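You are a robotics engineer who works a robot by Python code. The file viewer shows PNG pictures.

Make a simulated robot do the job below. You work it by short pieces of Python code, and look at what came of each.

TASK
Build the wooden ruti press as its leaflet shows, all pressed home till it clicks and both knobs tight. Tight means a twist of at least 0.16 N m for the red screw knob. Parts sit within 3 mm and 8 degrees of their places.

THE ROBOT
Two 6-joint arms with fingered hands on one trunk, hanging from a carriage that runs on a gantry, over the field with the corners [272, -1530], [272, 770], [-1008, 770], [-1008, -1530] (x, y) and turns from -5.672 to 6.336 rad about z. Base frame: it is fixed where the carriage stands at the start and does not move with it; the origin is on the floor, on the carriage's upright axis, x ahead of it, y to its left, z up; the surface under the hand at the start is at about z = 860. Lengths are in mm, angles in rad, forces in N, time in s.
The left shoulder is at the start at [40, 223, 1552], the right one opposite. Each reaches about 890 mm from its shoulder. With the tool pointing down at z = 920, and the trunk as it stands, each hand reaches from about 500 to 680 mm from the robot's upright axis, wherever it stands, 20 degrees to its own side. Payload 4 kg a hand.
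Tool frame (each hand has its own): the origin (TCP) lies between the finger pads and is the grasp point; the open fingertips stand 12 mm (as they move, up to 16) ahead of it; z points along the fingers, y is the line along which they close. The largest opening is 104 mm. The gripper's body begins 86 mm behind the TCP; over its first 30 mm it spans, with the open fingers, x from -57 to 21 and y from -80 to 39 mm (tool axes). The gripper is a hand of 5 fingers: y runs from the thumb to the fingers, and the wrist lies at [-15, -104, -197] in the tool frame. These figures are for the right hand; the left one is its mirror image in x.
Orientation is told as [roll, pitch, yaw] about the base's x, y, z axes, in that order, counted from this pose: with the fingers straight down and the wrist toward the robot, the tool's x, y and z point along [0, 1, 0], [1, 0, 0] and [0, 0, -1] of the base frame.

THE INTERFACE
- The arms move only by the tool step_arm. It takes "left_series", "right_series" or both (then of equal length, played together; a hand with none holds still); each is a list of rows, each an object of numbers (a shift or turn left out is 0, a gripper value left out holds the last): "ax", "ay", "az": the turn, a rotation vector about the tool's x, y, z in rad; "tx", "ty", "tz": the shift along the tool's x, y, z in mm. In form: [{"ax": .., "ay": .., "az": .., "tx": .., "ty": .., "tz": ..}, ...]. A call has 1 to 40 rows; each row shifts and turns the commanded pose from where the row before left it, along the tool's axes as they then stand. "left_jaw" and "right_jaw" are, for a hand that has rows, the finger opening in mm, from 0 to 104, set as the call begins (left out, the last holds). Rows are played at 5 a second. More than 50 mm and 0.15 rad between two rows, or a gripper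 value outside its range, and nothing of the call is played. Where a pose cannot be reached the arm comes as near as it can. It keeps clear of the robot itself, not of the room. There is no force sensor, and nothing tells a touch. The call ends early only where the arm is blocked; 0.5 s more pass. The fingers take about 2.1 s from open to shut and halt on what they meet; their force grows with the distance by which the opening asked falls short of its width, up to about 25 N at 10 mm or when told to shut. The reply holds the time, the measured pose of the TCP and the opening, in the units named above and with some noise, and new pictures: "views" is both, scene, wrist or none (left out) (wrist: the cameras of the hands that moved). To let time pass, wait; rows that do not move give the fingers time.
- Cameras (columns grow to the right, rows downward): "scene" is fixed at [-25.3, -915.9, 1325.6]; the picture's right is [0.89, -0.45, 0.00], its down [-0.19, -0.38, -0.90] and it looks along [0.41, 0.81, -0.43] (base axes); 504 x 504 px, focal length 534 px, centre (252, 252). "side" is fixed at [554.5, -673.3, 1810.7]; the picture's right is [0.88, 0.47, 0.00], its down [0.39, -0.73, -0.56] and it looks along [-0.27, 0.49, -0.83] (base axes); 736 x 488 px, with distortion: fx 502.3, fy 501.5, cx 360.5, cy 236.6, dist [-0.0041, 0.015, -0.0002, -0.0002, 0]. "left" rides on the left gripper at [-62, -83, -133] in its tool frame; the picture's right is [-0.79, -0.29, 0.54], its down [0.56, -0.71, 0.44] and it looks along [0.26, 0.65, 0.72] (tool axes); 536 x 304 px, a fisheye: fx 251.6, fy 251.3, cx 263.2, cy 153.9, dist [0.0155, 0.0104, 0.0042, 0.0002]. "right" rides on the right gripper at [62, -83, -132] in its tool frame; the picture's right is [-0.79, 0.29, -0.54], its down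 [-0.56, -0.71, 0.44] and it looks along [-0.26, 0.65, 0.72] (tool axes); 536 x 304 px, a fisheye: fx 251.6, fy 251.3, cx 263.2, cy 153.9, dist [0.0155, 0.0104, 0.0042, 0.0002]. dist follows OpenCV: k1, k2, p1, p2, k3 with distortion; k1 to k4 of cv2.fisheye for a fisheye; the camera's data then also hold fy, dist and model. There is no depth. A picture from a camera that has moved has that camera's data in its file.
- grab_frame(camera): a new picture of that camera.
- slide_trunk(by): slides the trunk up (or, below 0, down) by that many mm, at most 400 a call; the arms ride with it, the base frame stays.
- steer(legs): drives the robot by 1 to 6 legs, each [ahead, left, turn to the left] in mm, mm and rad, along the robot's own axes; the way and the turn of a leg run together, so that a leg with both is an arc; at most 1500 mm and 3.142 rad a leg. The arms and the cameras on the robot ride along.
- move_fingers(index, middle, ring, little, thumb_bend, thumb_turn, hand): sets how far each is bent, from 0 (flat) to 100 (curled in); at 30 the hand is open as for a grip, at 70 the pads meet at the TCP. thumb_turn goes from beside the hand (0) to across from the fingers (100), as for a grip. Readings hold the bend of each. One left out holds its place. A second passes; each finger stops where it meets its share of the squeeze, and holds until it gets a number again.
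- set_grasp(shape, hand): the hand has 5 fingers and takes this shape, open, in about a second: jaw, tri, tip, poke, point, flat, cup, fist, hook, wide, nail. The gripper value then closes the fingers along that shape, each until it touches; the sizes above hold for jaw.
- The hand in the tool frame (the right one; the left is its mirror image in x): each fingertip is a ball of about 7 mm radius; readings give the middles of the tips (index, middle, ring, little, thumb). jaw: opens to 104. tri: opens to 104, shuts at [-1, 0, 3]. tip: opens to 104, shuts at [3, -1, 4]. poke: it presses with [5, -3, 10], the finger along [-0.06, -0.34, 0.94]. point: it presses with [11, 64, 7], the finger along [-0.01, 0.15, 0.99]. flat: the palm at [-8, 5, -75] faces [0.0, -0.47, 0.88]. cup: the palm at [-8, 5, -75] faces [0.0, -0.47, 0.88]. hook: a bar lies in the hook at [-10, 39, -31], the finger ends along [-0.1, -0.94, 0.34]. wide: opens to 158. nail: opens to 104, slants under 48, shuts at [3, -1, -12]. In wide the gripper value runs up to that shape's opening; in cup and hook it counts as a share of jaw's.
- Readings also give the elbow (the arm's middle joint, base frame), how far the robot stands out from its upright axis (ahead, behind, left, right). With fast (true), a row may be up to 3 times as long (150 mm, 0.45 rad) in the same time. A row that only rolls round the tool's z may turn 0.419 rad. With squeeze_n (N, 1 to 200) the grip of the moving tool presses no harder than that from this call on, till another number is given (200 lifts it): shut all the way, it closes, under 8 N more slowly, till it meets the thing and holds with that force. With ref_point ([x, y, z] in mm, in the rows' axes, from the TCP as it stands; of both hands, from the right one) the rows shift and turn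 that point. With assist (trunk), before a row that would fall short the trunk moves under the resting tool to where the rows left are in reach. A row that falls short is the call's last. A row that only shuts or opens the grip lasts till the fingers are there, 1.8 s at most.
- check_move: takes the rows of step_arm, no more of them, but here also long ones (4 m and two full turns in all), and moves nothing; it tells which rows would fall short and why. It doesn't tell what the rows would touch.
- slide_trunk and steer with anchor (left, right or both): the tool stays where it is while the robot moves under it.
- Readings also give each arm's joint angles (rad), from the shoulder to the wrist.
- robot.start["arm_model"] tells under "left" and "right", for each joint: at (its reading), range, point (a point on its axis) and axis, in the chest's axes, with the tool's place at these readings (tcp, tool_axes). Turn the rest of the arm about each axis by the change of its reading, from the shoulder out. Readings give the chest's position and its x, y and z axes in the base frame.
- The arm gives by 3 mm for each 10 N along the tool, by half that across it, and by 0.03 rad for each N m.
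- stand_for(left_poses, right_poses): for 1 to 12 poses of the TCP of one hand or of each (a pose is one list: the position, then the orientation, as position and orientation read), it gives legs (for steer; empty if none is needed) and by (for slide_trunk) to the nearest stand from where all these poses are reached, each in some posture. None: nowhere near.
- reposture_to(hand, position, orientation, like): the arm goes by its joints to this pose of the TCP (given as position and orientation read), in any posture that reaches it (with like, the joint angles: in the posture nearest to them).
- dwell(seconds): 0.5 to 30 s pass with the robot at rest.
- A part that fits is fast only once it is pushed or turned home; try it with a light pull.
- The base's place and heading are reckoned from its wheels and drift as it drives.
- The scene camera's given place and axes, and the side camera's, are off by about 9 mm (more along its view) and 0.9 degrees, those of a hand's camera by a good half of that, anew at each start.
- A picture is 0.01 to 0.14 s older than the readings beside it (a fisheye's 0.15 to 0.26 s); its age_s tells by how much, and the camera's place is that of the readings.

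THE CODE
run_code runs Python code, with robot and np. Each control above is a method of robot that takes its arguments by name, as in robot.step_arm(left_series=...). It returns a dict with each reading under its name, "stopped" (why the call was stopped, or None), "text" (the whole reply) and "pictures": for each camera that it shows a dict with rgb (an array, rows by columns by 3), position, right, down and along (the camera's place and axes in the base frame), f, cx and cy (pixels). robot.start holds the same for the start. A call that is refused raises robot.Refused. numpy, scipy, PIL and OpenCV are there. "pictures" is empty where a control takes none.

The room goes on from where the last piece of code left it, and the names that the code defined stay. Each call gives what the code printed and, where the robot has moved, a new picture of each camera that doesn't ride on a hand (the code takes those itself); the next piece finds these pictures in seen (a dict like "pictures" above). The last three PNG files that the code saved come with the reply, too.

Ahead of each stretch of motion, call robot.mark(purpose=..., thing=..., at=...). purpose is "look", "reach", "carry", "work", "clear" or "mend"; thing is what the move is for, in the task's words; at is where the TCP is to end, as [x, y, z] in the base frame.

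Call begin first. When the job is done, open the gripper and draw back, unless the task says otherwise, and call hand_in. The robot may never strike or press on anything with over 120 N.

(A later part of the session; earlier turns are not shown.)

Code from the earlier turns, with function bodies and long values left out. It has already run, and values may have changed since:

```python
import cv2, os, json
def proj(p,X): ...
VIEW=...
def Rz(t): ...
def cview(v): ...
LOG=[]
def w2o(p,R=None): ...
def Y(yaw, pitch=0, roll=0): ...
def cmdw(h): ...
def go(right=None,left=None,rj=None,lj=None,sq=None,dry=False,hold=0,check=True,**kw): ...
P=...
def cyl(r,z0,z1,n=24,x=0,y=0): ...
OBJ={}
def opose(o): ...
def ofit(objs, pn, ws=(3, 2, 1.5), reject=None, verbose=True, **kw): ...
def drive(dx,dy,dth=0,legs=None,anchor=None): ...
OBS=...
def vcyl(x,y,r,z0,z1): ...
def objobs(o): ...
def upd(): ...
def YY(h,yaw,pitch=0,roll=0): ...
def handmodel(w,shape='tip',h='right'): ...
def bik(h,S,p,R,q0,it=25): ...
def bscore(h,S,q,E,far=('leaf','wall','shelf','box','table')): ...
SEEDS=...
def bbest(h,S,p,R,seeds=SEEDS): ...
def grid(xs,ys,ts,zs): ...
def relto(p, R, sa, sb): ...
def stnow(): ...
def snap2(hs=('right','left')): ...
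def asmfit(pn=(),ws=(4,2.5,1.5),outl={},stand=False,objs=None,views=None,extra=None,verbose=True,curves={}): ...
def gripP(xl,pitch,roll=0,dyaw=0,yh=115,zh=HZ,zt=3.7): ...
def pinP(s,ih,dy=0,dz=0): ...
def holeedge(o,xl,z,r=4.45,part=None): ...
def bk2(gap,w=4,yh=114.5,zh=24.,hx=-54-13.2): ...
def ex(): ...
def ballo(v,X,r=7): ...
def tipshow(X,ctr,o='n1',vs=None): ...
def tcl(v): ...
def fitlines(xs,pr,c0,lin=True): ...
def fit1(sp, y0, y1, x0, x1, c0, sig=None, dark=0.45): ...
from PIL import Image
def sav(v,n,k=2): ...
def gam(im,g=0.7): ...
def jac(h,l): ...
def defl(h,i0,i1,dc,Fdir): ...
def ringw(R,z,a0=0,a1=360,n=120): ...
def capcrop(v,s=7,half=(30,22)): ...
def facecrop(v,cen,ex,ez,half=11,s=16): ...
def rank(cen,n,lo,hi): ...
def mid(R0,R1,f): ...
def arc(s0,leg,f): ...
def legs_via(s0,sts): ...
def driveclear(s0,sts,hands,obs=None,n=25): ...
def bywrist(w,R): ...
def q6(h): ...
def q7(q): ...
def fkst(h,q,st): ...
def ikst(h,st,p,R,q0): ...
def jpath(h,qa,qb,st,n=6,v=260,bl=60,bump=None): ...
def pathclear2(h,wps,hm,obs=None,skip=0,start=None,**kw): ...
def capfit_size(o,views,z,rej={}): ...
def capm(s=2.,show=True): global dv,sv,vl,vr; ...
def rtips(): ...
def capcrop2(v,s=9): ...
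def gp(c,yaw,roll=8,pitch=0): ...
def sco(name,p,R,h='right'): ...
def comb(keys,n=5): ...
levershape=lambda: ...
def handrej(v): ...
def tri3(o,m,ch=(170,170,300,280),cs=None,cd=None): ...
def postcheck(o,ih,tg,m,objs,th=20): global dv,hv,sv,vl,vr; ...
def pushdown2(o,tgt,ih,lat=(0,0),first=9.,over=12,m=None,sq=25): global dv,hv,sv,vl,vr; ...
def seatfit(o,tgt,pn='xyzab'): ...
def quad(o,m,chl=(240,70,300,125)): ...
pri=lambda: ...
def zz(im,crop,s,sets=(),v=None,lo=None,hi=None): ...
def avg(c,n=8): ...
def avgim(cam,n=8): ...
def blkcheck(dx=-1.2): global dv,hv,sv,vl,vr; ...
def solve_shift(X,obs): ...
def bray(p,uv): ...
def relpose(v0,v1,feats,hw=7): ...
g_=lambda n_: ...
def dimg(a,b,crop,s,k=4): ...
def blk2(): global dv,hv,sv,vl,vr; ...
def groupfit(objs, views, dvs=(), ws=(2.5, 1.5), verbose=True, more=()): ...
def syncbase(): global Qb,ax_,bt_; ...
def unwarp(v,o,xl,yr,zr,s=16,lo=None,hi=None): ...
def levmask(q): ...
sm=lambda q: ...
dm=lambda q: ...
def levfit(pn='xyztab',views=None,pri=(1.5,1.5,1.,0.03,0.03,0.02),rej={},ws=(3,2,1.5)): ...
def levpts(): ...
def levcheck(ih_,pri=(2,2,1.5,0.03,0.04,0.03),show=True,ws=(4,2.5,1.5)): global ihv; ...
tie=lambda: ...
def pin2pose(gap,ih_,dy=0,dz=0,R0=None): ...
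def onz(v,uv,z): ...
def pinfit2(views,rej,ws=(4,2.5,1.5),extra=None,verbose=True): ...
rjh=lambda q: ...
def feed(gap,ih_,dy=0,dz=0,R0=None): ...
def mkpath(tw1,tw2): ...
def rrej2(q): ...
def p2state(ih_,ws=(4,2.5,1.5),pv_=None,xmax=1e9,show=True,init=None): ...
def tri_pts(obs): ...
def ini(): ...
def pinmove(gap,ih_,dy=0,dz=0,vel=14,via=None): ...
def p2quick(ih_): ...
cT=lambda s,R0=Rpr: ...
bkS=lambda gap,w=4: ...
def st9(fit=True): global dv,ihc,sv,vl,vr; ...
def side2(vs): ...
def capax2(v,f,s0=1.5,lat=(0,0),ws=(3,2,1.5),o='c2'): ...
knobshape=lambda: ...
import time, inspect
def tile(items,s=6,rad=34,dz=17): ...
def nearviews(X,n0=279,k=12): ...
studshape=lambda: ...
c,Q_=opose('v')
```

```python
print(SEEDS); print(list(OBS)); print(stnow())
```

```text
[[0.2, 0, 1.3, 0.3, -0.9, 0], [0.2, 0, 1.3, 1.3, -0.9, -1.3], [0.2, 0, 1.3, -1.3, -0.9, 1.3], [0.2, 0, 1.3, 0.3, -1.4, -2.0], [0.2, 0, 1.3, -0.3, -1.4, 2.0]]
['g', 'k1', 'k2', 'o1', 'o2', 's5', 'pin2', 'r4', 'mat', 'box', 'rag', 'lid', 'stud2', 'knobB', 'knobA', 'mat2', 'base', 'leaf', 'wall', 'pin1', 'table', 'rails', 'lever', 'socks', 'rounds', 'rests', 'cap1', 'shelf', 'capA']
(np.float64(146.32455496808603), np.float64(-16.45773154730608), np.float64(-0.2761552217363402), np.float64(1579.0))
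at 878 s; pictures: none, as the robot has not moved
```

```python
KO={'right':np.array([-1.5,1.,3.5]),'left':np.array([1.5,1.,3.5])}
def kpose(h,c,yaw,ko=None):
    R=YY(h,yaw); return np.asarray(c,float)-R@(KO[h] if ko is None else ko),R
def sweep(h,S,c,y0,thr=0.03,step=6,jmax=0.45,q0=None):
    S=np.atleast_2d(np.array(S,float))
    if q0 is None: s,q0=bbest(h,S,*kpose(h,c,y0))
    else:
        q0,E=bik(h,S,*kpose(h,c,y0),q0,it=60); s=bscore(h,S,q0,E)
    out=np.full((len(S),2),np.nan); ok0=s>thr; tr={y0:q0.copy()}
    for j,sg in enumerate((-1,1)):
        act=np.where(ok0)[0]; q=q0.copy(); out[act,j]=y0
        for k in range(1,70):
            if not len(act): break
            y_=y0+sg*step*k; qn,E=bik(h,S[act],*kpose(h,c,y_),q[act],it=12); s=bscore(h,S[act],qn,E)
            ok=(s>thr)&(np.abs(qn-q[act]).max(1)<jmax); q[act]=qn; act=act[ok]; out[act,j]=y_
            if len(act): tr[y_]=q.copy()
    return out,tr
c1=np.array([351.5,-23.4,919.1+23+5]); c2=np.array([409.8,139.8,963+23+5])
cA=np.array([272.6,-69.6,859.3+23]); cB=np.array([333.4,223,867.3+23])
st=stnow()
for h in('right','left'):
    for nm,c in(('s1',c1),('s2',c2),('A',cA),('B',cB)):
        print(h,nm,[tuple(sweep(h,[st],c,y0)[0][0]) for y0 in(-150,-90,-30,30,90,150)])
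```

```text
right s1 [(np.float64(nan), np.float64(nan)), (np.float64(nan), np.float64(nan)), (np.float64(nan), np.float64(nan)), (np.float64(nan), np.float64(nan)), (np.float64(nan), np.float64(nan)), (np.float64(nan), np.float64(nan))]
right s2 [(np.float64(nan), np.float64(nan)), (np.float64(nan), np.float64(nan)), (np.float64(nan), np.float64(nan)), (np.float64(nan), np.float64(nan)), (np.float64(nan), np.float64(nan)), (np.float64(nan), np.float64(nan))]
right A [(np.float64(nan), np.float64(nan)), (np.float64(nan), np.float64(nan)), (np.float64(nan), np.float64(nan)), (np.float64(nan), np.float64(nan)), (np.float64(nan), np.float64(nan)), (np.float64(nan), np.float64(nan))]
right B [(np.float64(nan), np.float64(nan)), (np.float64(nan), np.float64(nan)), (np.float64(nan), np.float64(nan)), (np.float64(nan), np.float64(nan)), (np.float64(nan), np.float64(nan)), (np.float64(nan), np.float64(nan))]
left s1 [(np.float64(nan), np.float64(nan)), (np.float64(nan), np.float64(nan)), (np.float64(nan), np.float64(nan)), (np.float64(nan), np.float64(nan)), (np.float64(nan), np.float64(nan)), (np.float64(nan), np.float64(nan))]
left s2 [(np.float64(nan), np.float64(nan)), (np.float64(-138.0), np.float64(-24.0)), (np.float64(-138.0), np.float64(-24.0)), (np.float64(nan), np.float64(nan)), (np.float64(nan), np.float64(nan)), (np.float64(nan), np.float64(nan))]
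left A [(np.float64(nan), np.float64(nan)), (np.float64(nan), np.float64(nan)), (np.float64(nan), np.float64(nan)), (np.float64(nan), np.float64(nan)), (np.float64(nan), np.float64(nan)), (np.float64(nan), np.float64(nan))]
left B [(np.float64(-180.0), np.float64(-24.0)), (np.float64(-180.0), np.float64(-24.0)), (np.float64(-180.0), np.float64(-24.0)), (np.float64(6.0), np.float64(48.0)), (np.float64(nan), np.float64(nan)), (np.float64(138.0), np.float64(150.0))]
at 878 s; pictures: none, as the robot has not moved
```

```python
t0=time.time()
# relative search: stand heading 0, knob at (dx,dy) ahead/left of the stand
dxs=np.arange(60,701,40); dys=np.arange(-600,101,50); zs=[1420,1480,1540,1600]
c=np.array([300.,-23,c1[2]])
S=np.array([[c[0]-a,c[1]-b,0,z] for z in zs for a in dxs for b in dys])
best=np.zeros(len(S)); RG=np.full((len(S),2),np.nan)
for y0 in(-30,60,150):
    o,_=sweep('right',S,c,y0,step=10,jmax=0.6); w=np.nan_to_num(o[:,1]-o[:,0]); k=w>best; best[k]=w[k]; RG[k]=o[k]
b=best.reshape(len(zs),len(dxs),len(dys)).astype(int)
for i,z in enumerate(zs):
    print('z',z,'  dy',' '.join('%4d'%y for y in dys))
    for j,a in enumerate(dxs): print('   dx %4d  '%a,' '.join('%4d'%x for x in b[i,j]))
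print(time.time()-t0)
```

```text
z 1420   dy -600 -550 -500 -450 -400 -350 -300 -250 -200 -150 -100  -50    0   50  100
   dx   60      0    0    0    0    0    0    0    0    0    0    0    0    0    0    0
   dx  100      0    0    0    0    0    0    0    0    0    0    0    0    0    0    0
   dx  140      0    0    0    0   30   20    0    0    0    0    0    0    0    0    0
   dx  180     80   70   50   40   30    0    0    0    0    0    0    0    0    0    0
   dx  220     80   70   60   50   90    0    0    0    0    0    0    0    0    0    0
   dx  260     70    0    0   80  110  170   60    0    0    0    0    0    0    0    0
   dx  300     70   70   70  100  140  230  140   60   40    0    0    0    0    0    0
   dx  340     90  100  110  230  230  220  140  100   60   30    0    0    0    0    0
   dx  380    240  220  220  220  220  220  130  100   60   30    0    0    0    0    0
   dx  420    240  240  220  220  210  210  140  100   70   30    0    0    0    0    0
   dx  460    210  240  260  220  220  220  140  110   80   50    0    0    0    0    0
   dx  500    170  200  230  280  240  220  150  110   80   50    0    0    0    0    0
   dx  540    140  170  200  220  240  270  280  130  110  110    0    0    0    0    0
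   dx  580     90  130  160  170  200  210  220  130  100   80   50    0    0    0    0
   dx  620     50   80  110  130  160  170  180  170  100   70   50   30    0    0    0
   dx  660      0   20   70   90  110  120  130  130  140   70   50   30   10    0    0
   dx  700      0    0    0   20   50   70   80  100   80   90   70    0    0    0    0
z 1480   dy -600 -550 -500 -450 -400 -350 -300 -250 -200 -150 -100  -50    0   50  100
   dx   60    110    0    0   40   50   40   50    0    0    0    0    0    0    0    0
   dx  100    100   80   70   60   60   50    0    0    0    0    0    0    0    0    0
   dx  140    100  110   90   80  100  120  170  130    0    0    0    0    0    0    0
   dx  180    110  110  100  100  130  270  160  120   60    0    0    0    0    0    0
   dx  220    110  100  110  120  260  260  160  120   80    0    0    0    0    0    0
   dx  260    130  120  130  250  250  250  150  110   80   40    0    0    0    0    0
   dx  300    150  150  260  250  240  240  160  110   80   40    0    0    0    0    0
   dx  340    290  270  250  250  240  240  150  110   80   40    0    0    0    0    0
   dx  380    250  300  260  250  240  230  150  120   90   60    0    0    0    0    0
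   dx  420    200  250  300  260  240  240  160  120   90   60    0    0    0    0    0
   dx  460    170  200  240  280  300  260  180  120  100   70    0    0    0    0    0
   dx  500    140  170  200  230  250  280  310  190  160  120   70    0    0    0    0
   dx  540    100  130  160  180  200  220  230  130  110   80    0    0    0    0    0
   dx  580     50   90  120  150  160  170  180  120   80   70   50    0    0    0    0
   dx  620      0   30   70  100  120  140  140  150   90   50   30   20   10    0    0
   dx  660      0    0    0   40   70   90  100  100  100   90    0    0    0    0    0
   dx  700      0    0    0    0    0    0    0    0    0    0    0    0    0    0    0
z 1540   dy -600 -550 -500 -450 -400 -350 -300 -250 -200 -150 -100  -50    0   50  100
   dx   60    110  120  120  110   90  100   90  100  100   60    0    0    0    0    0
   dx  100    110  120  120  130  140  150  200  140  110   50    0    0    0    0    0
   dx  140    120  130  140  140  140  300  190  130  110   50    0    0    0    0    0
   dx  180    130  140  140  140  290  280  170  130  100   50    0    0    0    0    0
   dx  220    150  150  160  300  280  280  170  130  100   60    0    0    0    0    0
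   dx  260    180  330  310  290  280  270  180  130  100   70    0    0    0    0    0
   dx  300    260  320  320  290  270  270  180  130  100   70    0    0    0    0    0
   dx  340    220  280  330  300  280  270  170  130  100   70    0    0    0    0    0
   dx  380    180  230  280  330  300  280  190  140  110   80    0    0    0    0    0
   dx  420    150  190  230  280  320  330  220  160  140  130    0    0    0    0    0
   dx  460    120  160  190  220  250  280  310  190  160  120   70    0    0    0    0
   dx  500     80  130  150  180  200  220  230  140  110   80    0    0    0    0    0
   dx  540     30   80  120  130  160  170  180  120   90   70   40    0    0    0    0
   dx  580      0   10   70  100  120  130  140  150   70   50   30   10    0    0    0
   dx  620      0    0    0   40   70   80   90  100  100    0    0    0    0    0    0
   dx  660      0    0    0    0    0    0    0    0    0    0    0    0    0    0    0
   dx  700      0    0    0    0    0    0    0    0    0    0    0    0    0    0    0
z 1600   dy -600 -550 -500 -450 -400 -350 -300 -250 -200 -150 -100  -50    0   50  100
   dx   60    120  130  140  150  140  140  150  150  140   80    0    0    0    0    0
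   dx  100    120  140  140  130  140  160  160  160  130   80    0    0    0    0    0
   dx  140     80  140  140  140  150  330  230  170  130   70    0    0    0    0    0
   dx  180     60  130  140  160  330  330  230  190  130   70    0    0    0    0    0
   dx  220      0  150  320  330  330  330  220  180  140   80    0    0    0    0    0
   dx  260    220  280  330  320  330  330  220  190  140   80    0    0    0    0    0
   dx  300    190  240  310  320  330  330  230  190  140  100    0    0    0    0    0
   dx  340    160  200  250  320  320  330  240  190  160  100    0    0    0    0    0
   dx  380    130  170  200  250  290  330  320  190  160  130    0    0    0    0    0
   dx  420    100  140  180  200  230  260  280  170  140  110    0    0    0    0    0
   dx  460     60  100  130  160  180  200  220  150  110   80    0    0    0    0    0
   dx  500      0   50  100  130  150  150  170  120   90   60   30    0    0    0    0
   dx  540      0    0   30   70  100  110  120  130   80   50   20   10    0    0    0
   dx  580      0    0    0    0   40   60   80   80   80    0    0    0    0    0    0
   dx  620      0    0    0    0    0    0    0    0    0    0    0    0    0    0    0
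   dx  660      0    0    0    0    0    0    0    0    0    0    0    0    0    0    0
   dx  700      0    0    0    0    0    0    0    0    0    0    0    0    0    0    0
6.994797945022583
at 878 s; pictures: none, as the robot has not moved
```

```python
t0=time.time(); st=stnow(); RES={}
for h,S in (('left',grid(np.arange(-150,181,30),np.arange(-450,151,40),np.arange(-1.1,0.31,0.15),[1560,1590,1620])),('right',grid(np.arange(-150,181,30),np.arange(-50,551,40),np.arange(-0.3,1.11,0.15),[1560,1590,1620]))):
    sg=1 if h=='right' else -1
    def rel(c): d=c[:2]-S[:,:2]; cs,sn=np.cos(S[:,2]),np.sin(S[:,2]); return d[:,0]*cs+d[:,1]*sn,sg*(-d[:,0]*sn+d[:,1]*cs)
    k=np.ones(len(S),bool)
    for c in(c1,c2):
        a,b=rel(c); k&=(a>120)&(a<480)&(b<-300)&(b>-560)
    S=S[k]; print(h,len(S))
    O=[sweep(h,S,c,sg*80,step=10,jmax=0.45,thr=0.06)[0] for c in(c1,c2,cA,cB)]
    w=np.nan_to_num(np.array([o[:,1]-o[:,0] for o in O]))
    sc=np.minimum(np.minimum(w[0],w[1]),np.minimum(w[2],w[3])*2.5)
    dist=np.hypot(S[:,0]-st[0],S[:,1]-st[1])+300*abs(S[:,2]-st[2])
    RES[h]=(S,O,sc,dist)
    for i in np.argsort(-(sc-dist/10))[:12]: print(S[i].round(2),[o[i].tolist() for o in O],int(dist[i]))
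print(time.time()-t0)
```

```text
left 531
[-120.    -90.     -0.65 1590.  ] [[-200.0, 130.0], [-180.0, 120.0], [-200.0, -10.0], [-170.0, -50.0]] 388
[-120.   -10.    -0.8 1590. ] [[-210.0, 120.0], [-190.0, 110.0], [-210.0, -30.0], [-190.0, -60.0]] 423
[-120.   -10.    -0.8 1620. ] [[-200.0, 120.0], [-200.0, 130.0], [-190.0, -50.0], [-180.0, -60.0]] 423
[-150.   -10.    -0.8 1590. ] [[-200.0, 120.0], [-190.0, 110.0], [-210.0, -10.0], [-180.0, -60.0]] 453
[-120.     70.     -0.95 1620.  ] [[-210.0, 110.0], [-210.0, 120.0], [-180.0, -60.0], [-200.0, -70.0]] 482
[-150.     70.     -0.95 1590.  ] [[-210.0, 110.0], [-200.0, 100.0], [-190.0, -10.0], [-200.0, -70.0]] 510
[-150.    30.    -0.8 1590. ] [[-200.0, 120.0], [-180.0, 110.0], [-180.0, -30.0], [-190.0, -50.0]] 457
[ -60.  -170.    -0.5 1590. ] [[-170.0, 130.0], [-170.0, 130.0], [-190.0, -30.0], [-150.0, -40.0]] 324
[-120.     70.     -0.95 1590.  ] [[-210.0, 110.0], [-200.0, 90.0], [-220.0, -40.0], [-200.0, -70.0]] 482
[-150.    -90.     -0.65 1560.  ] [[-170.0, 120.0], [-170.0, 110.0], [-200.0, 0.0], [-170.0, -50.0]] 417
[-150.    110.     -0.95 1590.  ] [[-210.0, 110.0], [-190.0, 100.0], [-170.0, -30.0], [-200.0, -60.0]] 524
[ -90.  -170.    -0.5 1560. ] [[-160.0, 120.0], [-160.0, 110.0], [-190.0, 0.0], [-160.0, -40.0]] 348
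right 588
[ -60.    270.      0.45 1620.  ] [[-140.0, 180.0], [-140.0, 180.0], [40.0, 170.0], [30.0, 170.0]] 570
[-120.   310.     0.3 1560. ] [[-160.0, 160.0], [-150.0, 180.0], [-160.0, 160.0], [20.0, 160.0]] 594
[-120.    270.      0.45 1590.  ] [[-150.0, 170.0], [-140.0, 180.0], [30.0, 160.0], [10.0, 150.0]] 608
[-150.   190.     0.6 1590. ] [[-140.0, 180.0], [-130.0, 190.0], [40.0, 180.0], [10.0, 140.0]] 624
[-150.    270.      0.45 1560.  ] [[-150.0, 170.0], [-140.0, 180.0], [30.0, 170.0], [0.0, 150.0]] 629
[-150.    110.      0.75 1590.  ] [[-130.0, 200.0], [-120.0, 200.0], [50.0, 190.0], [10.0, 140.0]] 630
[-150.    150.      0.75 1590.  ] [[-130.0, 190.0], [-130.0, 200.0], [60.0, 190.0], [-10.0, 150.0]] 647
[-150.    70.     0.9 1590. ] [[-120.0, 210.0], [-120.0, 200.0], [70.0, 210.0], [-10.0, 140.0]] 661
[-150.    -10.      1.05 1590.  ] [[-110.0, 220.0], [-110.0, 210.0], [70.0, 220.0], [-30.0, 140.0]] 694
[-120.   190.     0.6 1590. ] [[-130.0, 190.0], [-130.0, 180.0], [50.0, 180.0], [30.0, 160.0]] 599
[-120.    -10.      1.05 1590.  ] [[-110.0, 220.0], [-110.0, 200.0], [80.0, 220.0], [0.0, 150.0]] 664
[-120.    30.     0.9 1590. ] [[-110.0, 200.0], [-110.0, 210.0], [60.0, 210.0], [30.0, 150.0]] 623
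11.152042627334595
at 878 s; pictures: none, as the robot has not moved
```

```python
t0=time.time(); h='right'
S=grid(np.arange(-200,21,20),np.arange(100,401,20),np.arange(0.15,0.91,0.1),[1579,1600])
def rel(c): d=c[:2]-S[:,:2]; cs,sn=np.cos(S[:,2]),np.sin(S[:,2]); return d[:,0]*cs+d[:,1]*sn,(-d[:,0]*sn+d[:,1]*cs)
k=np.ones(len(S),bool)
for c in(c1,c2):
    a,b=rel(c); k&=(a>150)&(a<450)&(b<-320)&(b>-540)
S=S[k]; print(len(S))
def strokeq(h,S,c,ys,q0=None):
    if q0 is None: s,q=bbest(h,S,*kpose(h,c,ys[0]))
    else: q,E=bik(h,S,*kpose(h,c,ys[0]),q0,it=60); s=bscore(h,S,q,E)
    Qs_=[q]; jm=np.zeros(len(S))
    for y_ in ys[1:]:
        qn,E=bik(h,S,*kpose(h,c,y_),q,it=15); s=np.minimum(s,bscore(h,S,qn,E)); jm=np.maximum(jm,np.abs(qn-q).max(1)); q=qn; Qs_.append(q)
    return s,jm,np.array(Qs_)
ys=np.arange(150,-121,-10)
r1=strokeq(h,S,c1,ys); r2=strokeq(h,S,c2,ys); rA=strokeq(h,S,cA,[150]); rB=strokeq(h,S,cB,[150])
sc=np.min([r1[0],r2[0],rA[0],rB[0]],0); jm=np.maximum(r1[1],r2[1]); dist=np.hypot(S[:,0]-st[0],S[:,1]-st[1])+300*abs(S[:,2]-st[2])
for i in np.argsort(-(np.minimum(sc,0.14)-jm/5-dist/10000))[:16]: print(S[i].round(2),np.round([r1[0][i],r2[0][i],rA[0][i],rB[0][i]],2),np.round([r1[1][i],r2[1][i]],2),int(dist[i]))
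print(time.time()-t0)
print(sorted({tuple(np.round(l['robot x, y, heading'],1).tolist()) for l in LOG if 'robot x, y, heading' in l},key=lambda t:t[1])[::3])
```

```text
564
[-120.    240.      0.55 1600.  ] [0.14 0.13 0.28 0.14] [0.39 0.24] 617
[-100.    280.      0.45 1600.  ] [0.15 0.12 0.23 0.18] [0.38 0.24] 603
[-100.    300.      0.45 1600.  ] [0.13 0.14 0.17 0.2 ] [0.41 0.24] 618
[-140.    220.      0.55 1579.  ] [0.17 0.11 0.34 0.13] [0.35 0.22] 619
[-120.    260.      0.45 1579.  ] [0.2  0.1  0.31 0.18] [0.33 0.22] 601
[-120.    280.      0.45 1579.  ] [0.19 0.11 0.27 0.21] [0.36 0.22] 616
[-120.    180.      0.65 1600.  ] [0.14 0.11 0.39 0.15] [0.38 0.24] 608
[ -80.    320.      0.35 1600.  ] [0.17 0.1  0.11 0.2 ] [0.37 0.24] 593
[-120.    300.      0.45 1579.  ] [0.16 0.11 0.22 0.23] [0.38 0.23] 631
[-120.    260.      0.55 1600.  ] [0.11 0.13 0.25 0.17] [0.42 0.24] 631
[-140.    240.      0.55 1579.  ] [0.17 0.1  0.32 0.17] [0.37 0.23] 632
[-120.    120.      0.75 1600.  ] [0.13 0.1  0.45 0.12] [0.36 0.24] 607
[-100.    240.      0.55 1600.  ] [0.12 0.1  0.34 0.24] [0.4  0.24] 603
[ -80.    300.      0.45 1600.  ] [0.11 0.12 0.23 0.28] [0.42 0.24] 606
[ -80.    280.      0.45 1600.  ] [0.14 0.1  0.28 0.25] [0.39 0.23] 590
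[-140.    160.      0.65 1579.  ] [0.12 0.09 0.43 0.14] [0.33 0.22] 614
5.273559808731079
[(203.2, -575.5, -0.8), (150.3, -17.1, -0.3), (-26.3, 33.9, -0.0), (-26.4, 34.2, -0.0), (237.9, 64.8, -0.0), (20.3, 70.6, 0.0), (221.5, 122.5, -0.3), (223.2, 128.7, -0.2), (223.1, 128.8, -0.2), (174.4, 141.5, 0.0), (157.8, 269.9, -0.0), (161.8, 270.9, -0.0), (174.2, 272.2, 0.0), (176.8, 272.7, 0.0), (39.2, 305.1, 0.0), (120.0, 338.9, -0.0), (119.9, 339.0, -0.0), (120.1, 341.1, -0.0), (196.1, 402.2, -0.3), (-112.4, 420.8, 0.0)]
at 878 s; pictures: none, as the robot has not moved
```

```python
sK=(-120.,265.,0.45,1579.)
for nm,c,ys_ in(('s1',c1,np.arange(160,-141,-10)),('s2',c2,np.arange(160,-141,-10)),('A',cA,[150,120,90]),('B',cB,[150,120])):
    s,jm,Qs_=strokeq('right',np.array([sK]),c,ys_); print(nm,s.round(2)); 
    for y_,q in list(zip(ys_,Qs_[:,0]))[::3 if len(ys_)>5 else 1]: print('  ',y_,q.round(2))
# hover candidates for the anchored drive
st=stnow(); leg=legs_via(st,[sK])[0]; print('leg',leg)
SS=[(*arc(st,leg,f)[:3],1579.) for f in np.linspace(0,1,15)]; print(np.round(SS,2)[::3])
def anchorscore(p,R):
    q=q6('right'); sm=9; 
    for s_ in SS:
        qn,E=bik('right',np.array([s_]),p,R,q,it=60); sm=min(sm,bscore('right',np.array([s_]),qn,E)[0]); q=qn[0]
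    return sm,q
out=[]
for p in([280,-90,1000],[280,-120,1000],[260,-140,1020],[300,-150,1020],[260,-180,1020]):
    for yaw in(90,110,130):
        for pitch,roll in((-35,-20),(-25,-10),(-15,0),(-30,0),(-20,-20)):
            s,q=anchorscore(np.array(p,float),Y(yaw,pitch,roll)); out.append((round(s,2),p,yaw,pitch,roll,q.round(2).tolist()))
for o in sorted(out,key=lambda t:-t[0])[:25]: print(o)
```

```text
s1 [0.12]
   160 [ 0.21  0.48  0.97  0.81 -1.82 -2.63]
   130 [ 0.08  0.6   1.08  1.18 -1.61 -2.18]
   100 [-0.13  0.7   1.26  1.44 -1.25 -1.75]
   70 [-0.34  0.75  1.46  1.46 -0.81 -1.25]
   40 [-0.48  0.65  1.6   0.93 -0.5  -0.44]
   10 [-0.49  0.47  1.59  0.1  -0.49  0.55]
   -20 [-0.43  0.34  1.55 -0.33 -0.76  1.2 ]
   -50 [-0.3   0.24  1.49 -0.46 -1.11  1.6 ]
   -80 [-0.14  0.2   1.38 -0.42 -1.45  1.95]
   -110 [ 0.02  0.22  1.23 -0.24 -1.71  2.34]
   -140 [ 0.15  0.28  1.08  0.05 -1.86  2.76]
s2 [0.06]
   160 [ 0.49  0.23  0.9   0.61 -1.91 -2.45]
   130 [ 0.32  0.34  1.15  0.93 -1.73 -1.93]
   100 [ 0.12  0.42  1.39  1.06 -1.41 -1.44]
   70 [-0.06  0.41  1.59  0.9  -1.08 -0.9 ]
   40 [-0.17  0.29  1.68  0.45 -0.89 -0.28]
   10 [-0.17  0.12  1.65 -0.1  -0.86  0.38]
   -20 [-0.11  0.    1.54 -0.53 -1.01  0.99]
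   -50 [ 0.02 -0.07  1.38 -0.72 -1.29  1.49]
   -80 [ 0.19 -0.07  1.18 -0.69 -1.59  1.93]
   -110 [ 0.36 -0.04  0.98 -0.47 -1.82  2.39]
   -140 [ 0.49  0.03  0.81 -0.14 -1.93  2.86]
A [0.3]
   150 [ 0.04  0.52  0.9   0.96 -1.58 -2.63]
   120 [-0.09  0.61  0.98  1.33 -1.37 -2.26]
   90 [-0.29  0.68  1.13  1.6  -1.03 -1.89]
B [0.19]
   150 [ 0.44  0.06  0.68  0.56 -1.55 -2.34]
   120 [ 0.22  0.13  1.03  0.78 -1.4  -1.88]
leg [-246.25989681608755, 310.28806173217714, 0.7261552217363403]
[[ 146.32  -16.46   -0.28 1579.  ]
 [ 107.73   59.05   -0.12 1579.  ]
 [  57.9   127.67    0.04 1579.  ]
 [  -1.96  187.73    0.19 1579.  ]
 [ -70.41  237.79    0.35 1579.  ]]
(np.float64(0.21), [300, -150, 1020], 90, -25, -10, [-0.32, 0.98, 0.76, 2.44, -1.47, -2.42])
(np.float64(0.19), [260, -180, 1020], 90, -25, -10, [-0.38, 0.98, 0.68, 2.5, -1.54, -2.52])
(np.float64(0.19), [260, -180, 1020], 110, -20, -20, [-0.35, 0.99, 0.73, 2.34, -1.59, -2.75])
(np.float64(0.18), [280, -90, 1000], 90, -35, -20, [-0.36, 0.86, 0.77, 2.63, -1.45, -2.62])
(np.float64(0.18), [260, -140, 1020], 90, -25, -10, [-0.55, 1.02, 0.96, 2.61, -1.34, -2.48])
(np.float64(0.17), [260, -140, 1020], 90, -30, 0, [-0.23, 0.93, 0.65, 2.32, -1.67, -2.35])
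(np.float64(0.17), [260, -140, 1020], 110, -20, -20, [-0.51, 1.03, 1.0, 2.44, -1.4, -2.68])
(np.float64(0.16), [260, -180, 1020], 90, -15, 0, [-0.52, 1.07, 0.97, 2.39, -1.32, -2.27])
(np.float64(0.15), [300, -150, 1020], 110, -20, -20, [-0.26, 0.98, 0.78, 2.27, -1.55, -2.64])
(np.float64(0.14), [280, -120, 1000], 90, -25, -10, [-0.41, 0.95, 0.9, 2.47, -1.35, -2.43])
(np.float64(0.13), [260, -140, 1020], 90, -35, -20, [-0.38, 0.9, 0.63, 2.67, -1.61, -2.67])
(np.float64(0.13), [300, -150, 1020], 90, -20, -20, [-0.58, 1.05, 1.0, 2.71, -1.18, -2.61])
(np.float64(0.11), [280, -120, 1000], 90, -20, -20, [-0.61, 1.0, 1.1, 2.69, -1.08, -2.63])
(np.float64(0.1), [280, -120, 1000], 90, -35, -20, [-0.21, 0.84, 0.49, 2.53, -1.64, -2.66])
(np.float64(0.08), [280, -120, 1000], 110, -20, -20, [-0.36, 0.95, 0.93, 2.3, -1.42, -2.63])
(np.float64(0.06), [280, -90, 1000], 90, -30, 0, [-0.21, 0.87, 0.78, 2.27, -1.55, -2.27])
(np.float64(0.06), [260, -180, 1020], 90, -20, -20, [-0.66, 1.05, 0.92, 2.78, -1.26, -2.72])
(np.float64(0.05), [280, -120, 1000], 90, -30, 0, [0.03, 0.85, 0.4, 2.1, -1.75, -2.4])
(np.float64(0.05), [300, -150, 1020], 90, -15, 0, [-0.4, 1.04, 1.01, 2.28, -1.31, -2.15])
(np.float64(0.04), [280, -120, 1000], 110, -25, -10, [-0.08, 0.87, 0.66, 2.03, -1.71, -2.53])
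(np.float64(0.04), [260, -140, 1020], 90, -15, 0, [-0.61, 1.1, 1.17, 2.44, -1.17, -2.21])
(np.float64(0.03), [280, -90, 1000], 90, -25, -10, [-0.47, 0.95, 1.06, 2.49, -1.23, -2.39])
(np.float64(0.03), [260, -140, 1020], 110, -25, -10, [-0.26, 0.95, 0.8, 2.19, -1.66, -2.52])
(np.float64(-0.0), [260, -140, 1020], 90, -20, -20, [-0.75, 1.08, 1.12, 2.84, -1.09, -2.72])
(np.float64(-0.01), [280, -90, 1000], 90, -20, -20, [-0.65, 1.0, 1.22, 2.69, -0.97, -2.6])
at 878 s; pictures: none, as the robot has not moved
```

```python
OBS['knobA']=vcyl(P['A.x'],P['A.y'],16,859,891.5); OBS['knobB']=vcyl(P['Kb.x'],P['Kb.y'],16,867,899.5)
upd(); OBS['stud2']=vcyl(P['s1.x'],P['s1.y'],4,919,931); OBS['stud3']=vcyl(P['s2.x'],P['s2.y'],4,963,975); OBS['lever']=objobs('v')
for k in('capA','cap1'): 
    g_=grid(np.arange(240,560,4),np.arange(-200,260,4),np.arange(860,990,4),[0])[:,:3]; d=OBS[k](g_); print(k,g_[d.argmin()],d.min().round(1))
pr,Rr_=cmdw('right'); pl,Rl_=cmdw('left'); print(pr,pl)
HR=(np.array([280.,-90,1000]),Y(90,-35,-20))
Wr=[(pr+[-22,-2,8],Rr_,60,10),(HR[0],HR[1],150)]
hmr=handmodel(44,'tri','right')
print('right',pathclear2('right',Wr,handmodel(4,'tri','right'),skip=0), pathclear2('right',Wr,hmr,skip=25))
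hml=handmodel(26,'tip','left')
st=stnow()
for dxy,yaw,pit,rol in(((350,170),-60,-15,-25),((380,200),-50,-15,-15),((360,140),-70,-15,-30)):
    pL=np.r_[st[0],st[1],0]+Rz(st[2])@[dxy[0],dxy[1],1085]; RL=mid(Rl_,YY('left',yaw,0,0),0.55)
    q,E=ikst('left',st,pL,RL,q6('left'))
    Wl=[(pl+[16,2,10],Rl_,60,10),(pl+[30,30,70],mid(Rl_,RL,0.25),160,30),(pL,RL,220)]
    print(pL.round(),q.round(2),E.round(1),bscore('left',np.array([st]),q[None],np.array([E])).round(2),pathclear2('left',Wl,hml,skip=4))
    print('  drive',driveclear(st,[sK],{'left':(pL,RL,hml)}), relto(pL,RL,st,sK)[0].round())
```

```text
capA [472. 148. 908.] -8.9
cap1 [240.   0. 860.] 891.6
[348.541 -90.873 949.584] [461.811 -85.498 950.912]
right {'pin2': (-2.4, 0), 'o1': (11.1, 0), 'lever': (30.5, 0), 'lid': (32.3, 0), 'base': (45.6, 0)} {'pin2': (16.9, 25), 'o1': (25.3, 25), 'base': (39.8, 25), 'lid': (42.3, 25), 'lever': (45.1, 25)}
[ 529.   52. 1085.] [-0.11  0.2   1.96  0.97 -1.58 -0.63] 0.2 [0.22] {'pin2': (7.5, 4), 'o2': (8.6, 4), 'lid': (22.2, 4), 'lever': (27.4, 4), 'leaf': (29.2, 14)}
  drive ({'left': {'leaf': (112.2, -16), 'stud3': (120.1, 43), 'lever': (124.3, 43), 'box': (138.4, 241)}}, 146) [ 121.  570. 1085.]
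[ 566.   72. 1085.] [-0.05  0.28  1.89  1.01 -1.51 -0.56] 0.3 [0.25] {'pin2': (7.6, 4), 'o2': (8.8, 4), 'lid': (22.3, 4), 'lever': (27.6, 4), 'leaf': (29.2, 14)}
  drive ({'left': {'leaf': (80.4, -16), 'wall': (126.1, -16), 'box': (137.9, 233), 'lever': (146.5, 43)}}, 146) [ 135.  610. 1085.]
[ 531.   20. 1085.] [-0.04  0.08  1.91  0.9  -1.68 -0.72] 0.0 [0.25] {'pin2': (7.5, 4), 'o2': (8.5, 4), 'lid': (22.1, 4), 'lever': (27.3, 4), 'leaf': (29.1, 15)}
  drive ({'left': {'leaf': (111.0, -16), 'stud3': (116.3, 57), 'lever': (121.4, 57), 'box': (138.9, 250)}}, 146) [ 143.  548. 1085.]
at 878 s; pictures: none, as the robot has not moved
```

```python
st=stnow()
pL=np.r_[st[0],st[1],0]+Rz(st[2])@[350,170,1085]; RL=mid(Rl_,YY('left',-60,0,0),0.55)
robot.mark(purpose='clear',thing='second cap',at=w2o(pL,RL)[0].round().tolist())
c,C=cmdw('left'); go(left=[(c+[-1.0,0.3,0.5],C,5)],lj=26,sq=200,hold=2)
pl,Rl_=cmdw('left')
Wl=[(pl+[16,2,10],Rl_,60,10),(pl+[30,30,70],mid(Rl_,RL,0.25),160,30),(pL,RL,220)]
r=go(right=Wr,left=Wl)
vr,vl,sv,dv=snap2()
a=np.vstack([VIEW[vr]['p']['rgb'],VIEW[vl]['p']['rgb']]); Image.fromarray(a).resize((a.shape[1]*2,a.shape[0]*2),Image.LANCZOS).save('h.png')
```

```text
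l t=879.3 pos [465.  -82.7 951.2] err [ 4.2  2.5 -0.2] roterr [-0.1   0.06  0.14] w 25.2 chest 1579
r t=882.0 pos [279.6 -88.3 998.1] err [-0.4  1.7 -1.9] roterr [-0.28  0.24  0.32] w 4.3 chest 1579
l t=882.0 pos [ 531.3   54.9 1086.9] err [1.9 3.2 1.9] roterr [-0.04 -0.04  0.05] w 25.2 chest 1579
at 882 s; pictures: scene, side, h.png
```

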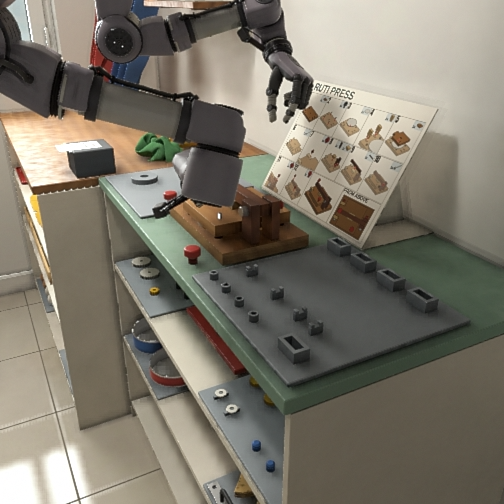

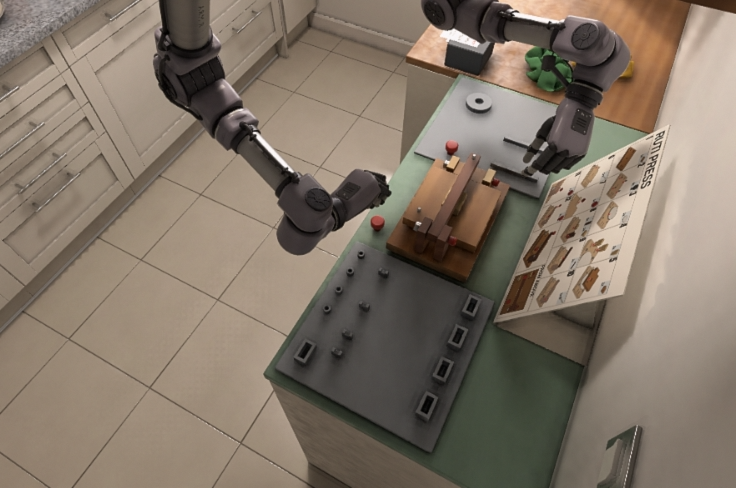

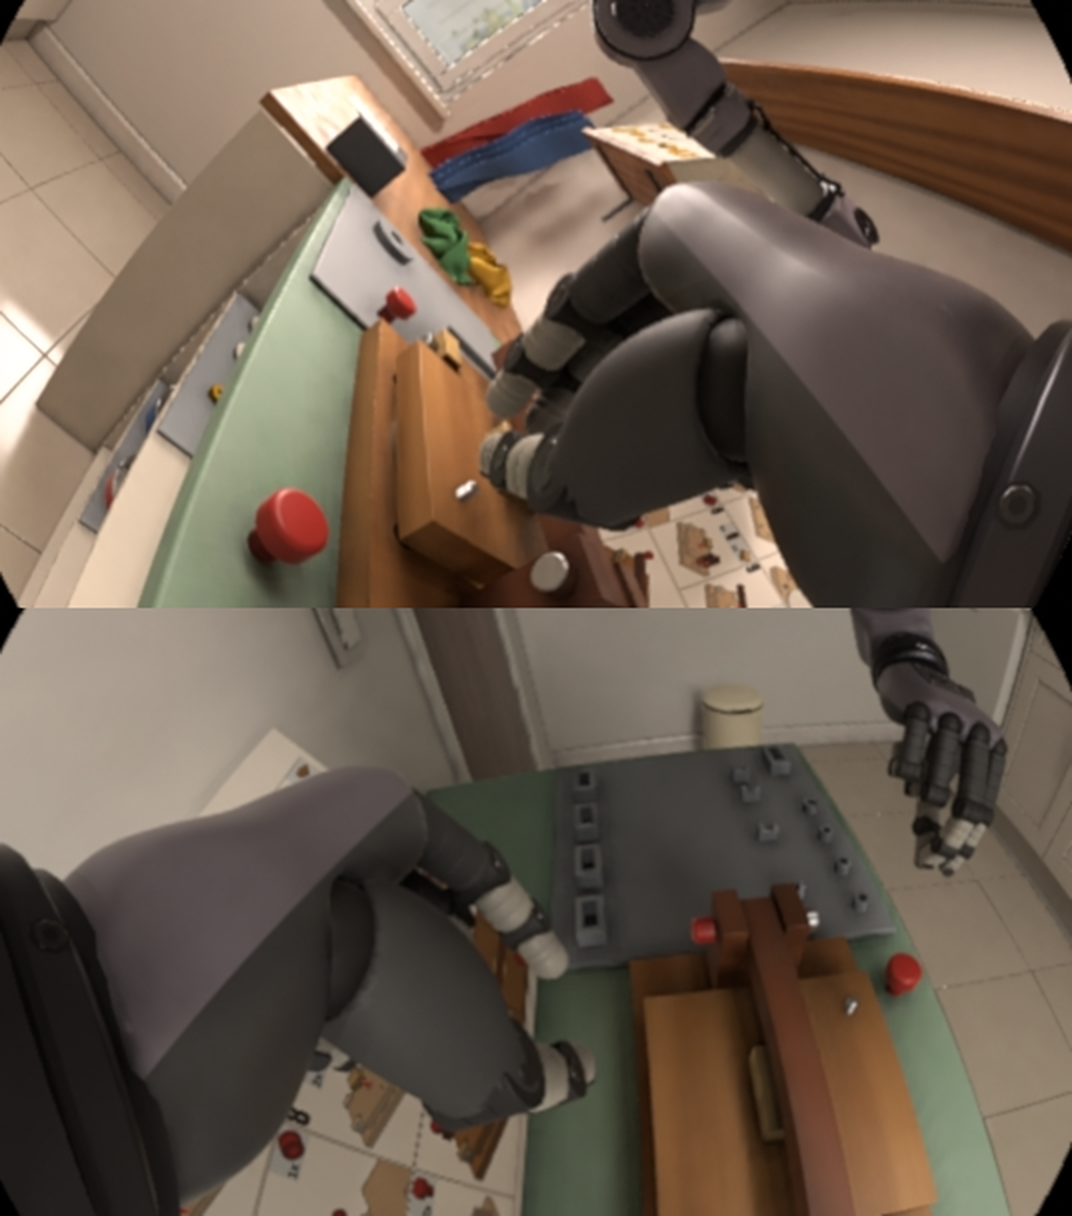

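```python
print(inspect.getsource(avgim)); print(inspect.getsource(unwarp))
a=avgim('scene',12) if 'n' in inspect.signature(avgim).parameters else None
print(type(a))
```

```text
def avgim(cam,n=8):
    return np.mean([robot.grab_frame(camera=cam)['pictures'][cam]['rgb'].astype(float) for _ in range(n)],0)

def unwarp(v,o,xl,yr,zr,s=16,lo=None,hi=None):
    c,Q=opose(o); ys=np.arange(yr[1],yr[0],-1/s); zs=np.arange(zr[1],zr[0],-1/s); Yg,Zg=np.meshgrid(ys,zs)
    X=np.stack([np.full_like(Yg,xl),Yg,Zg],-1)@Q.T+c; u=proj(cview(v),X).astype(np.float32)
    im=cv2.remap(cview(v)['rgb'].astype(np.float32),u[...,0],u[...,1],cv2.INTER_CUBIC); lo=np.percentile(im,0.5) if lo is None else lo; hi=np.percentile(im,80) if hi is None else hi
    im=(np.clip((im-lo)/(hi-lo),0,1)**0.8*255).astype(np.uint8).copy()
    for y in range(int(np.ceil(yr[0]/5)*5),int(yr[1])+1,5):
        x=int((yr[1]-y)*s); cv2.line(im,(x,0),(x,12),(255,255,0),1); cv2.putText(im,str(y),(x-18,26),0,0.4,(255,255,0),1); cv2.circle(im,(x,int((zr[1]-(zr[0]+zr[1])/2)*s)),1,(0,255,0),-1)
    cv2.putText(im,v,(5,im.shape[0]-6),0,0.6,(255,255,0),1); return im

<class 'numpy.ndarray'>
at 882 s; pictures: none, as the robot has not moved
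```

```python
def leafrect(v,img=None,s=3.2):
    ys_=np.arange(250,-176,-1/s); fs=np.arange(1.02,-0.02,-1/(301.5*s)); Yg,Fg=np.meshgrid(ys_,fs)
    X=np.stack([592+151*Fg,Yg,863+261*Fg],-1); u=proj(cview(v),X).astype(np.float32)
    im=cv2.remap((VIEW[v]['p']['rgb'] if img is None else img).astype(np.float32),u[...,0],u[...,1],cv2.INTER_CUBIC)
    return (np.clip((im-20)/(np.percentile(im,90)-20),0,1)*255).astype(np.uint8)
Image.fromarray(leafrect(sv,a)).save('l1.png'); Image.fromarray(leafrect(dv,avgim('side',8))).save('l2.png')
```

```text
at 882 s; pictures: l1.png, l2.png
```

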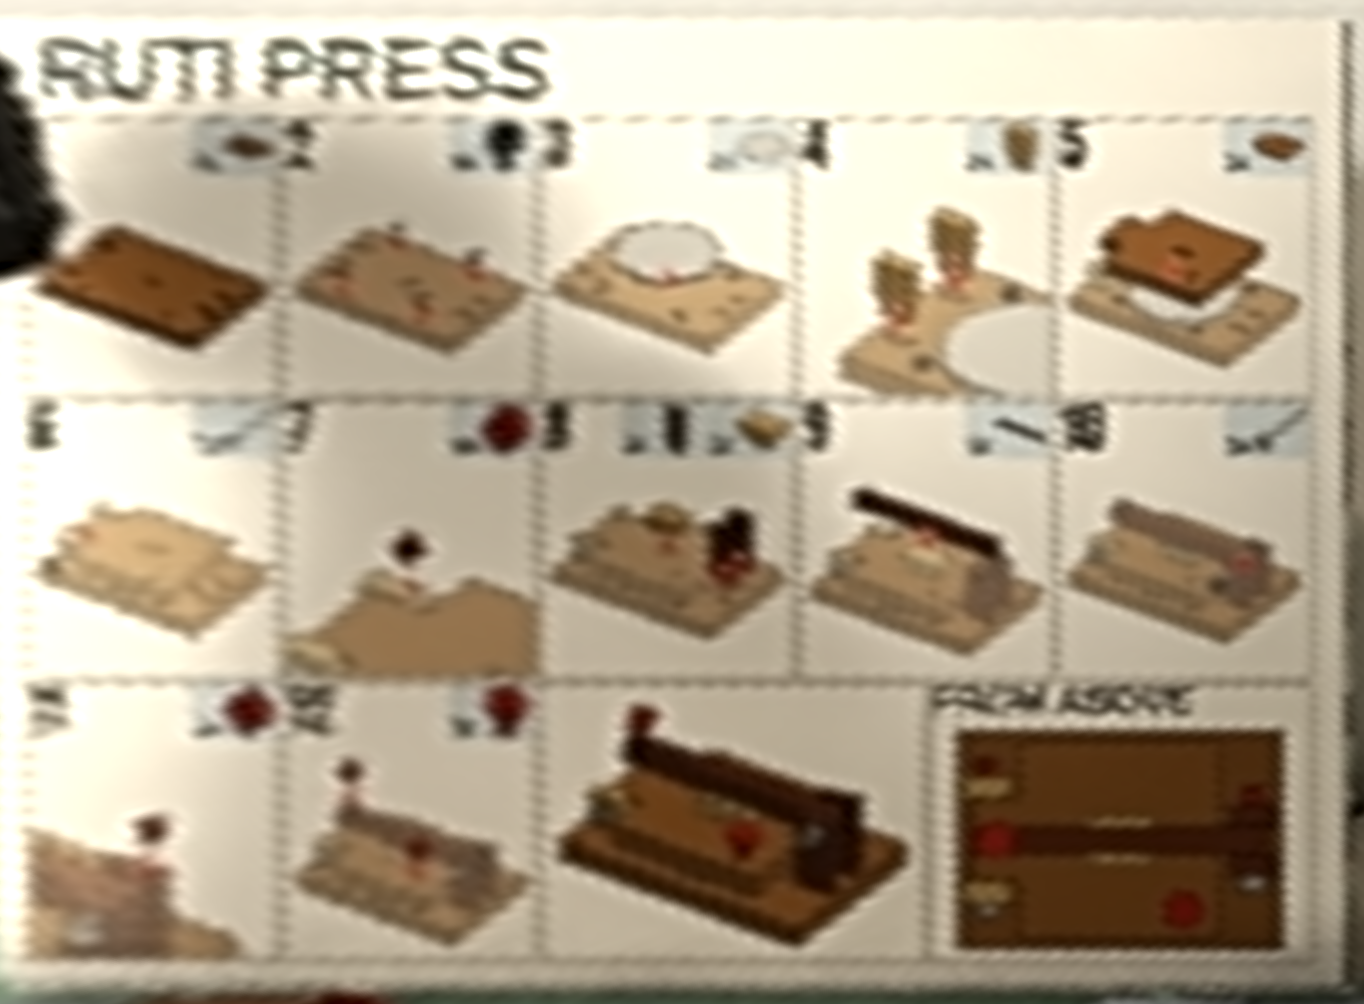

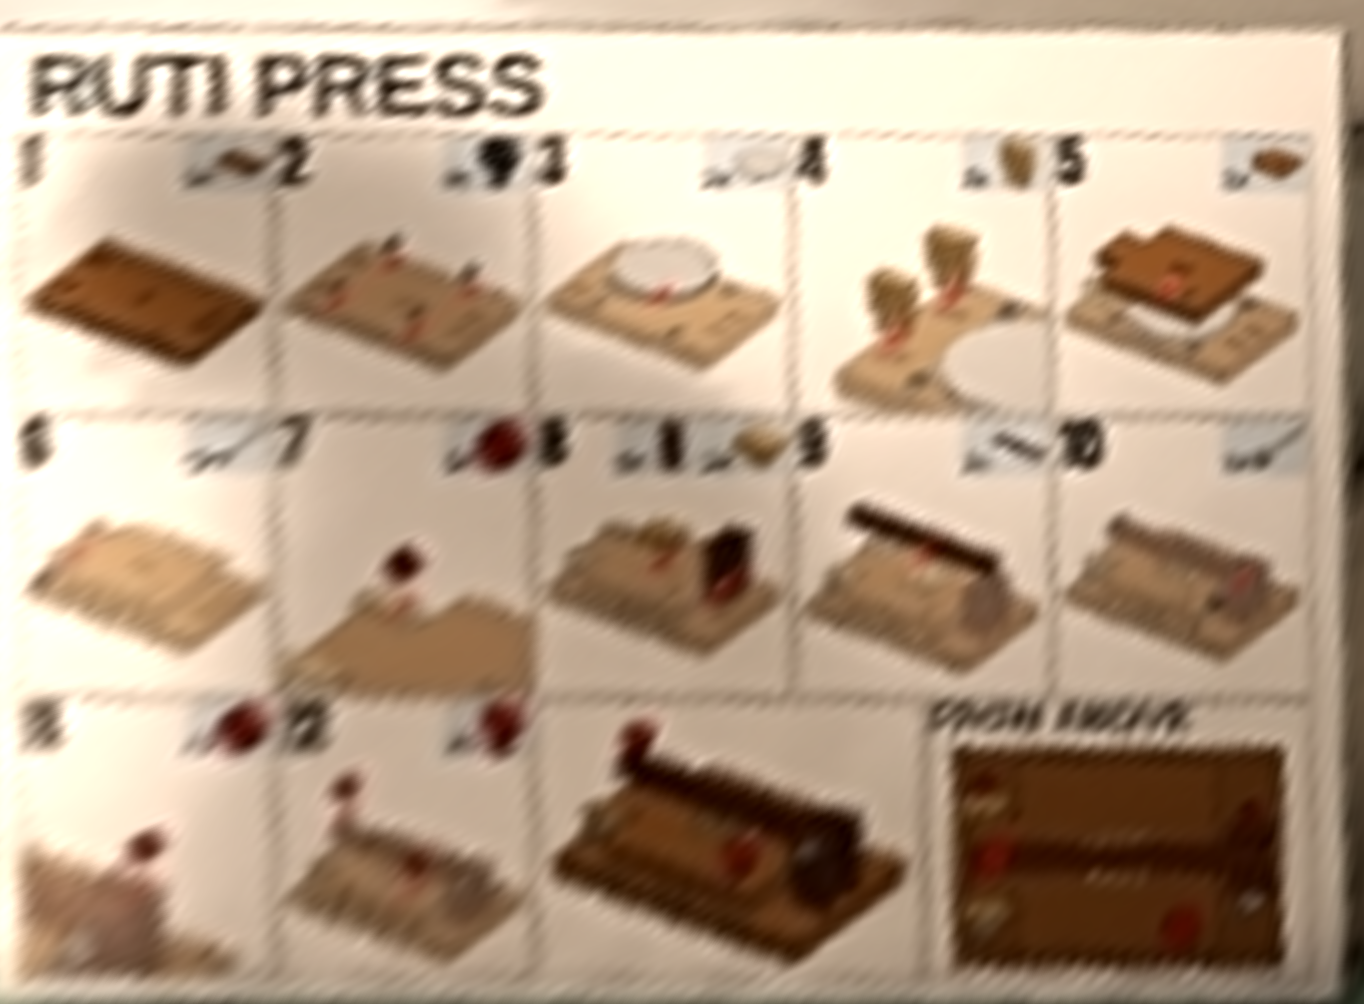

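```python
asmfit(ws=(2.5,1.5),stand=True)
ofit({'A':[vr,vl]},[],ws=(2,),verbose=False) if False else None
st=stnow(); leg=legs_via(st,[sK]); print(leg)
robot.mark(purpose='reach',thing='red screw knob',at=w2o(*HR)[0].round().tolist())
r=drive(0,0,legs=leg,anchor='right'); print(r['stopped'], stnow(), q6('right').round(2))
vr,vl,sv,dv=snap2()
a=np.vstack([VIEW[vr]['p']['rgb'],VIEW[vl]['p']['rgb']]); Image.fromarray(a).resize((a.shape[1]*2,a.shape[0]*2),Image.LANCZOS).save('h.png')
```

```text
n 996 med px 0.19 
stand 17 [1.81 2.02] -0.02
{'L@R322': 154, 'Bs@R322': 144, 'k2@R322': 17, 'o1@R322': 36, 'o2@R322': 19, 'v@R322': 13, 'L@L322': 208, 'Bs@L322': 105, 'o1@L322': 35, 'o2@L322': 44, 'g@L322': 24, 'v@L322': 182} {'R322': [-0.7, 0.1, 0.1], 'L322': [0.7, 0.0, -0.3]}
[[-250.19176759083138, 310.55597951685274, 0.7279039467888362]]
r t=890.5 pos [282.1 -85.9 997.4] err [-0.1  0.5 -0.6] roterr [-0.14  0.12  0.16] w 4.3 chest 1579
l t=890.5 pos [ 110.1  574.4 1085.8] err [0.6 1.  0.6] roterr [-0.02 -0.02  0.03] w 25.2 chest 1579
carriage [-128.0, 264.1, 0.467]
None (np.float64(-124.19944616079319), np.float64(262.9039219186587), np.float64(0.4635251665142211), np.float64(1579.1)) [-0.35  0.85  0.76  2.62 -1.46 -2.62]
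at 891 s; pictures: scene, side, h.png
```

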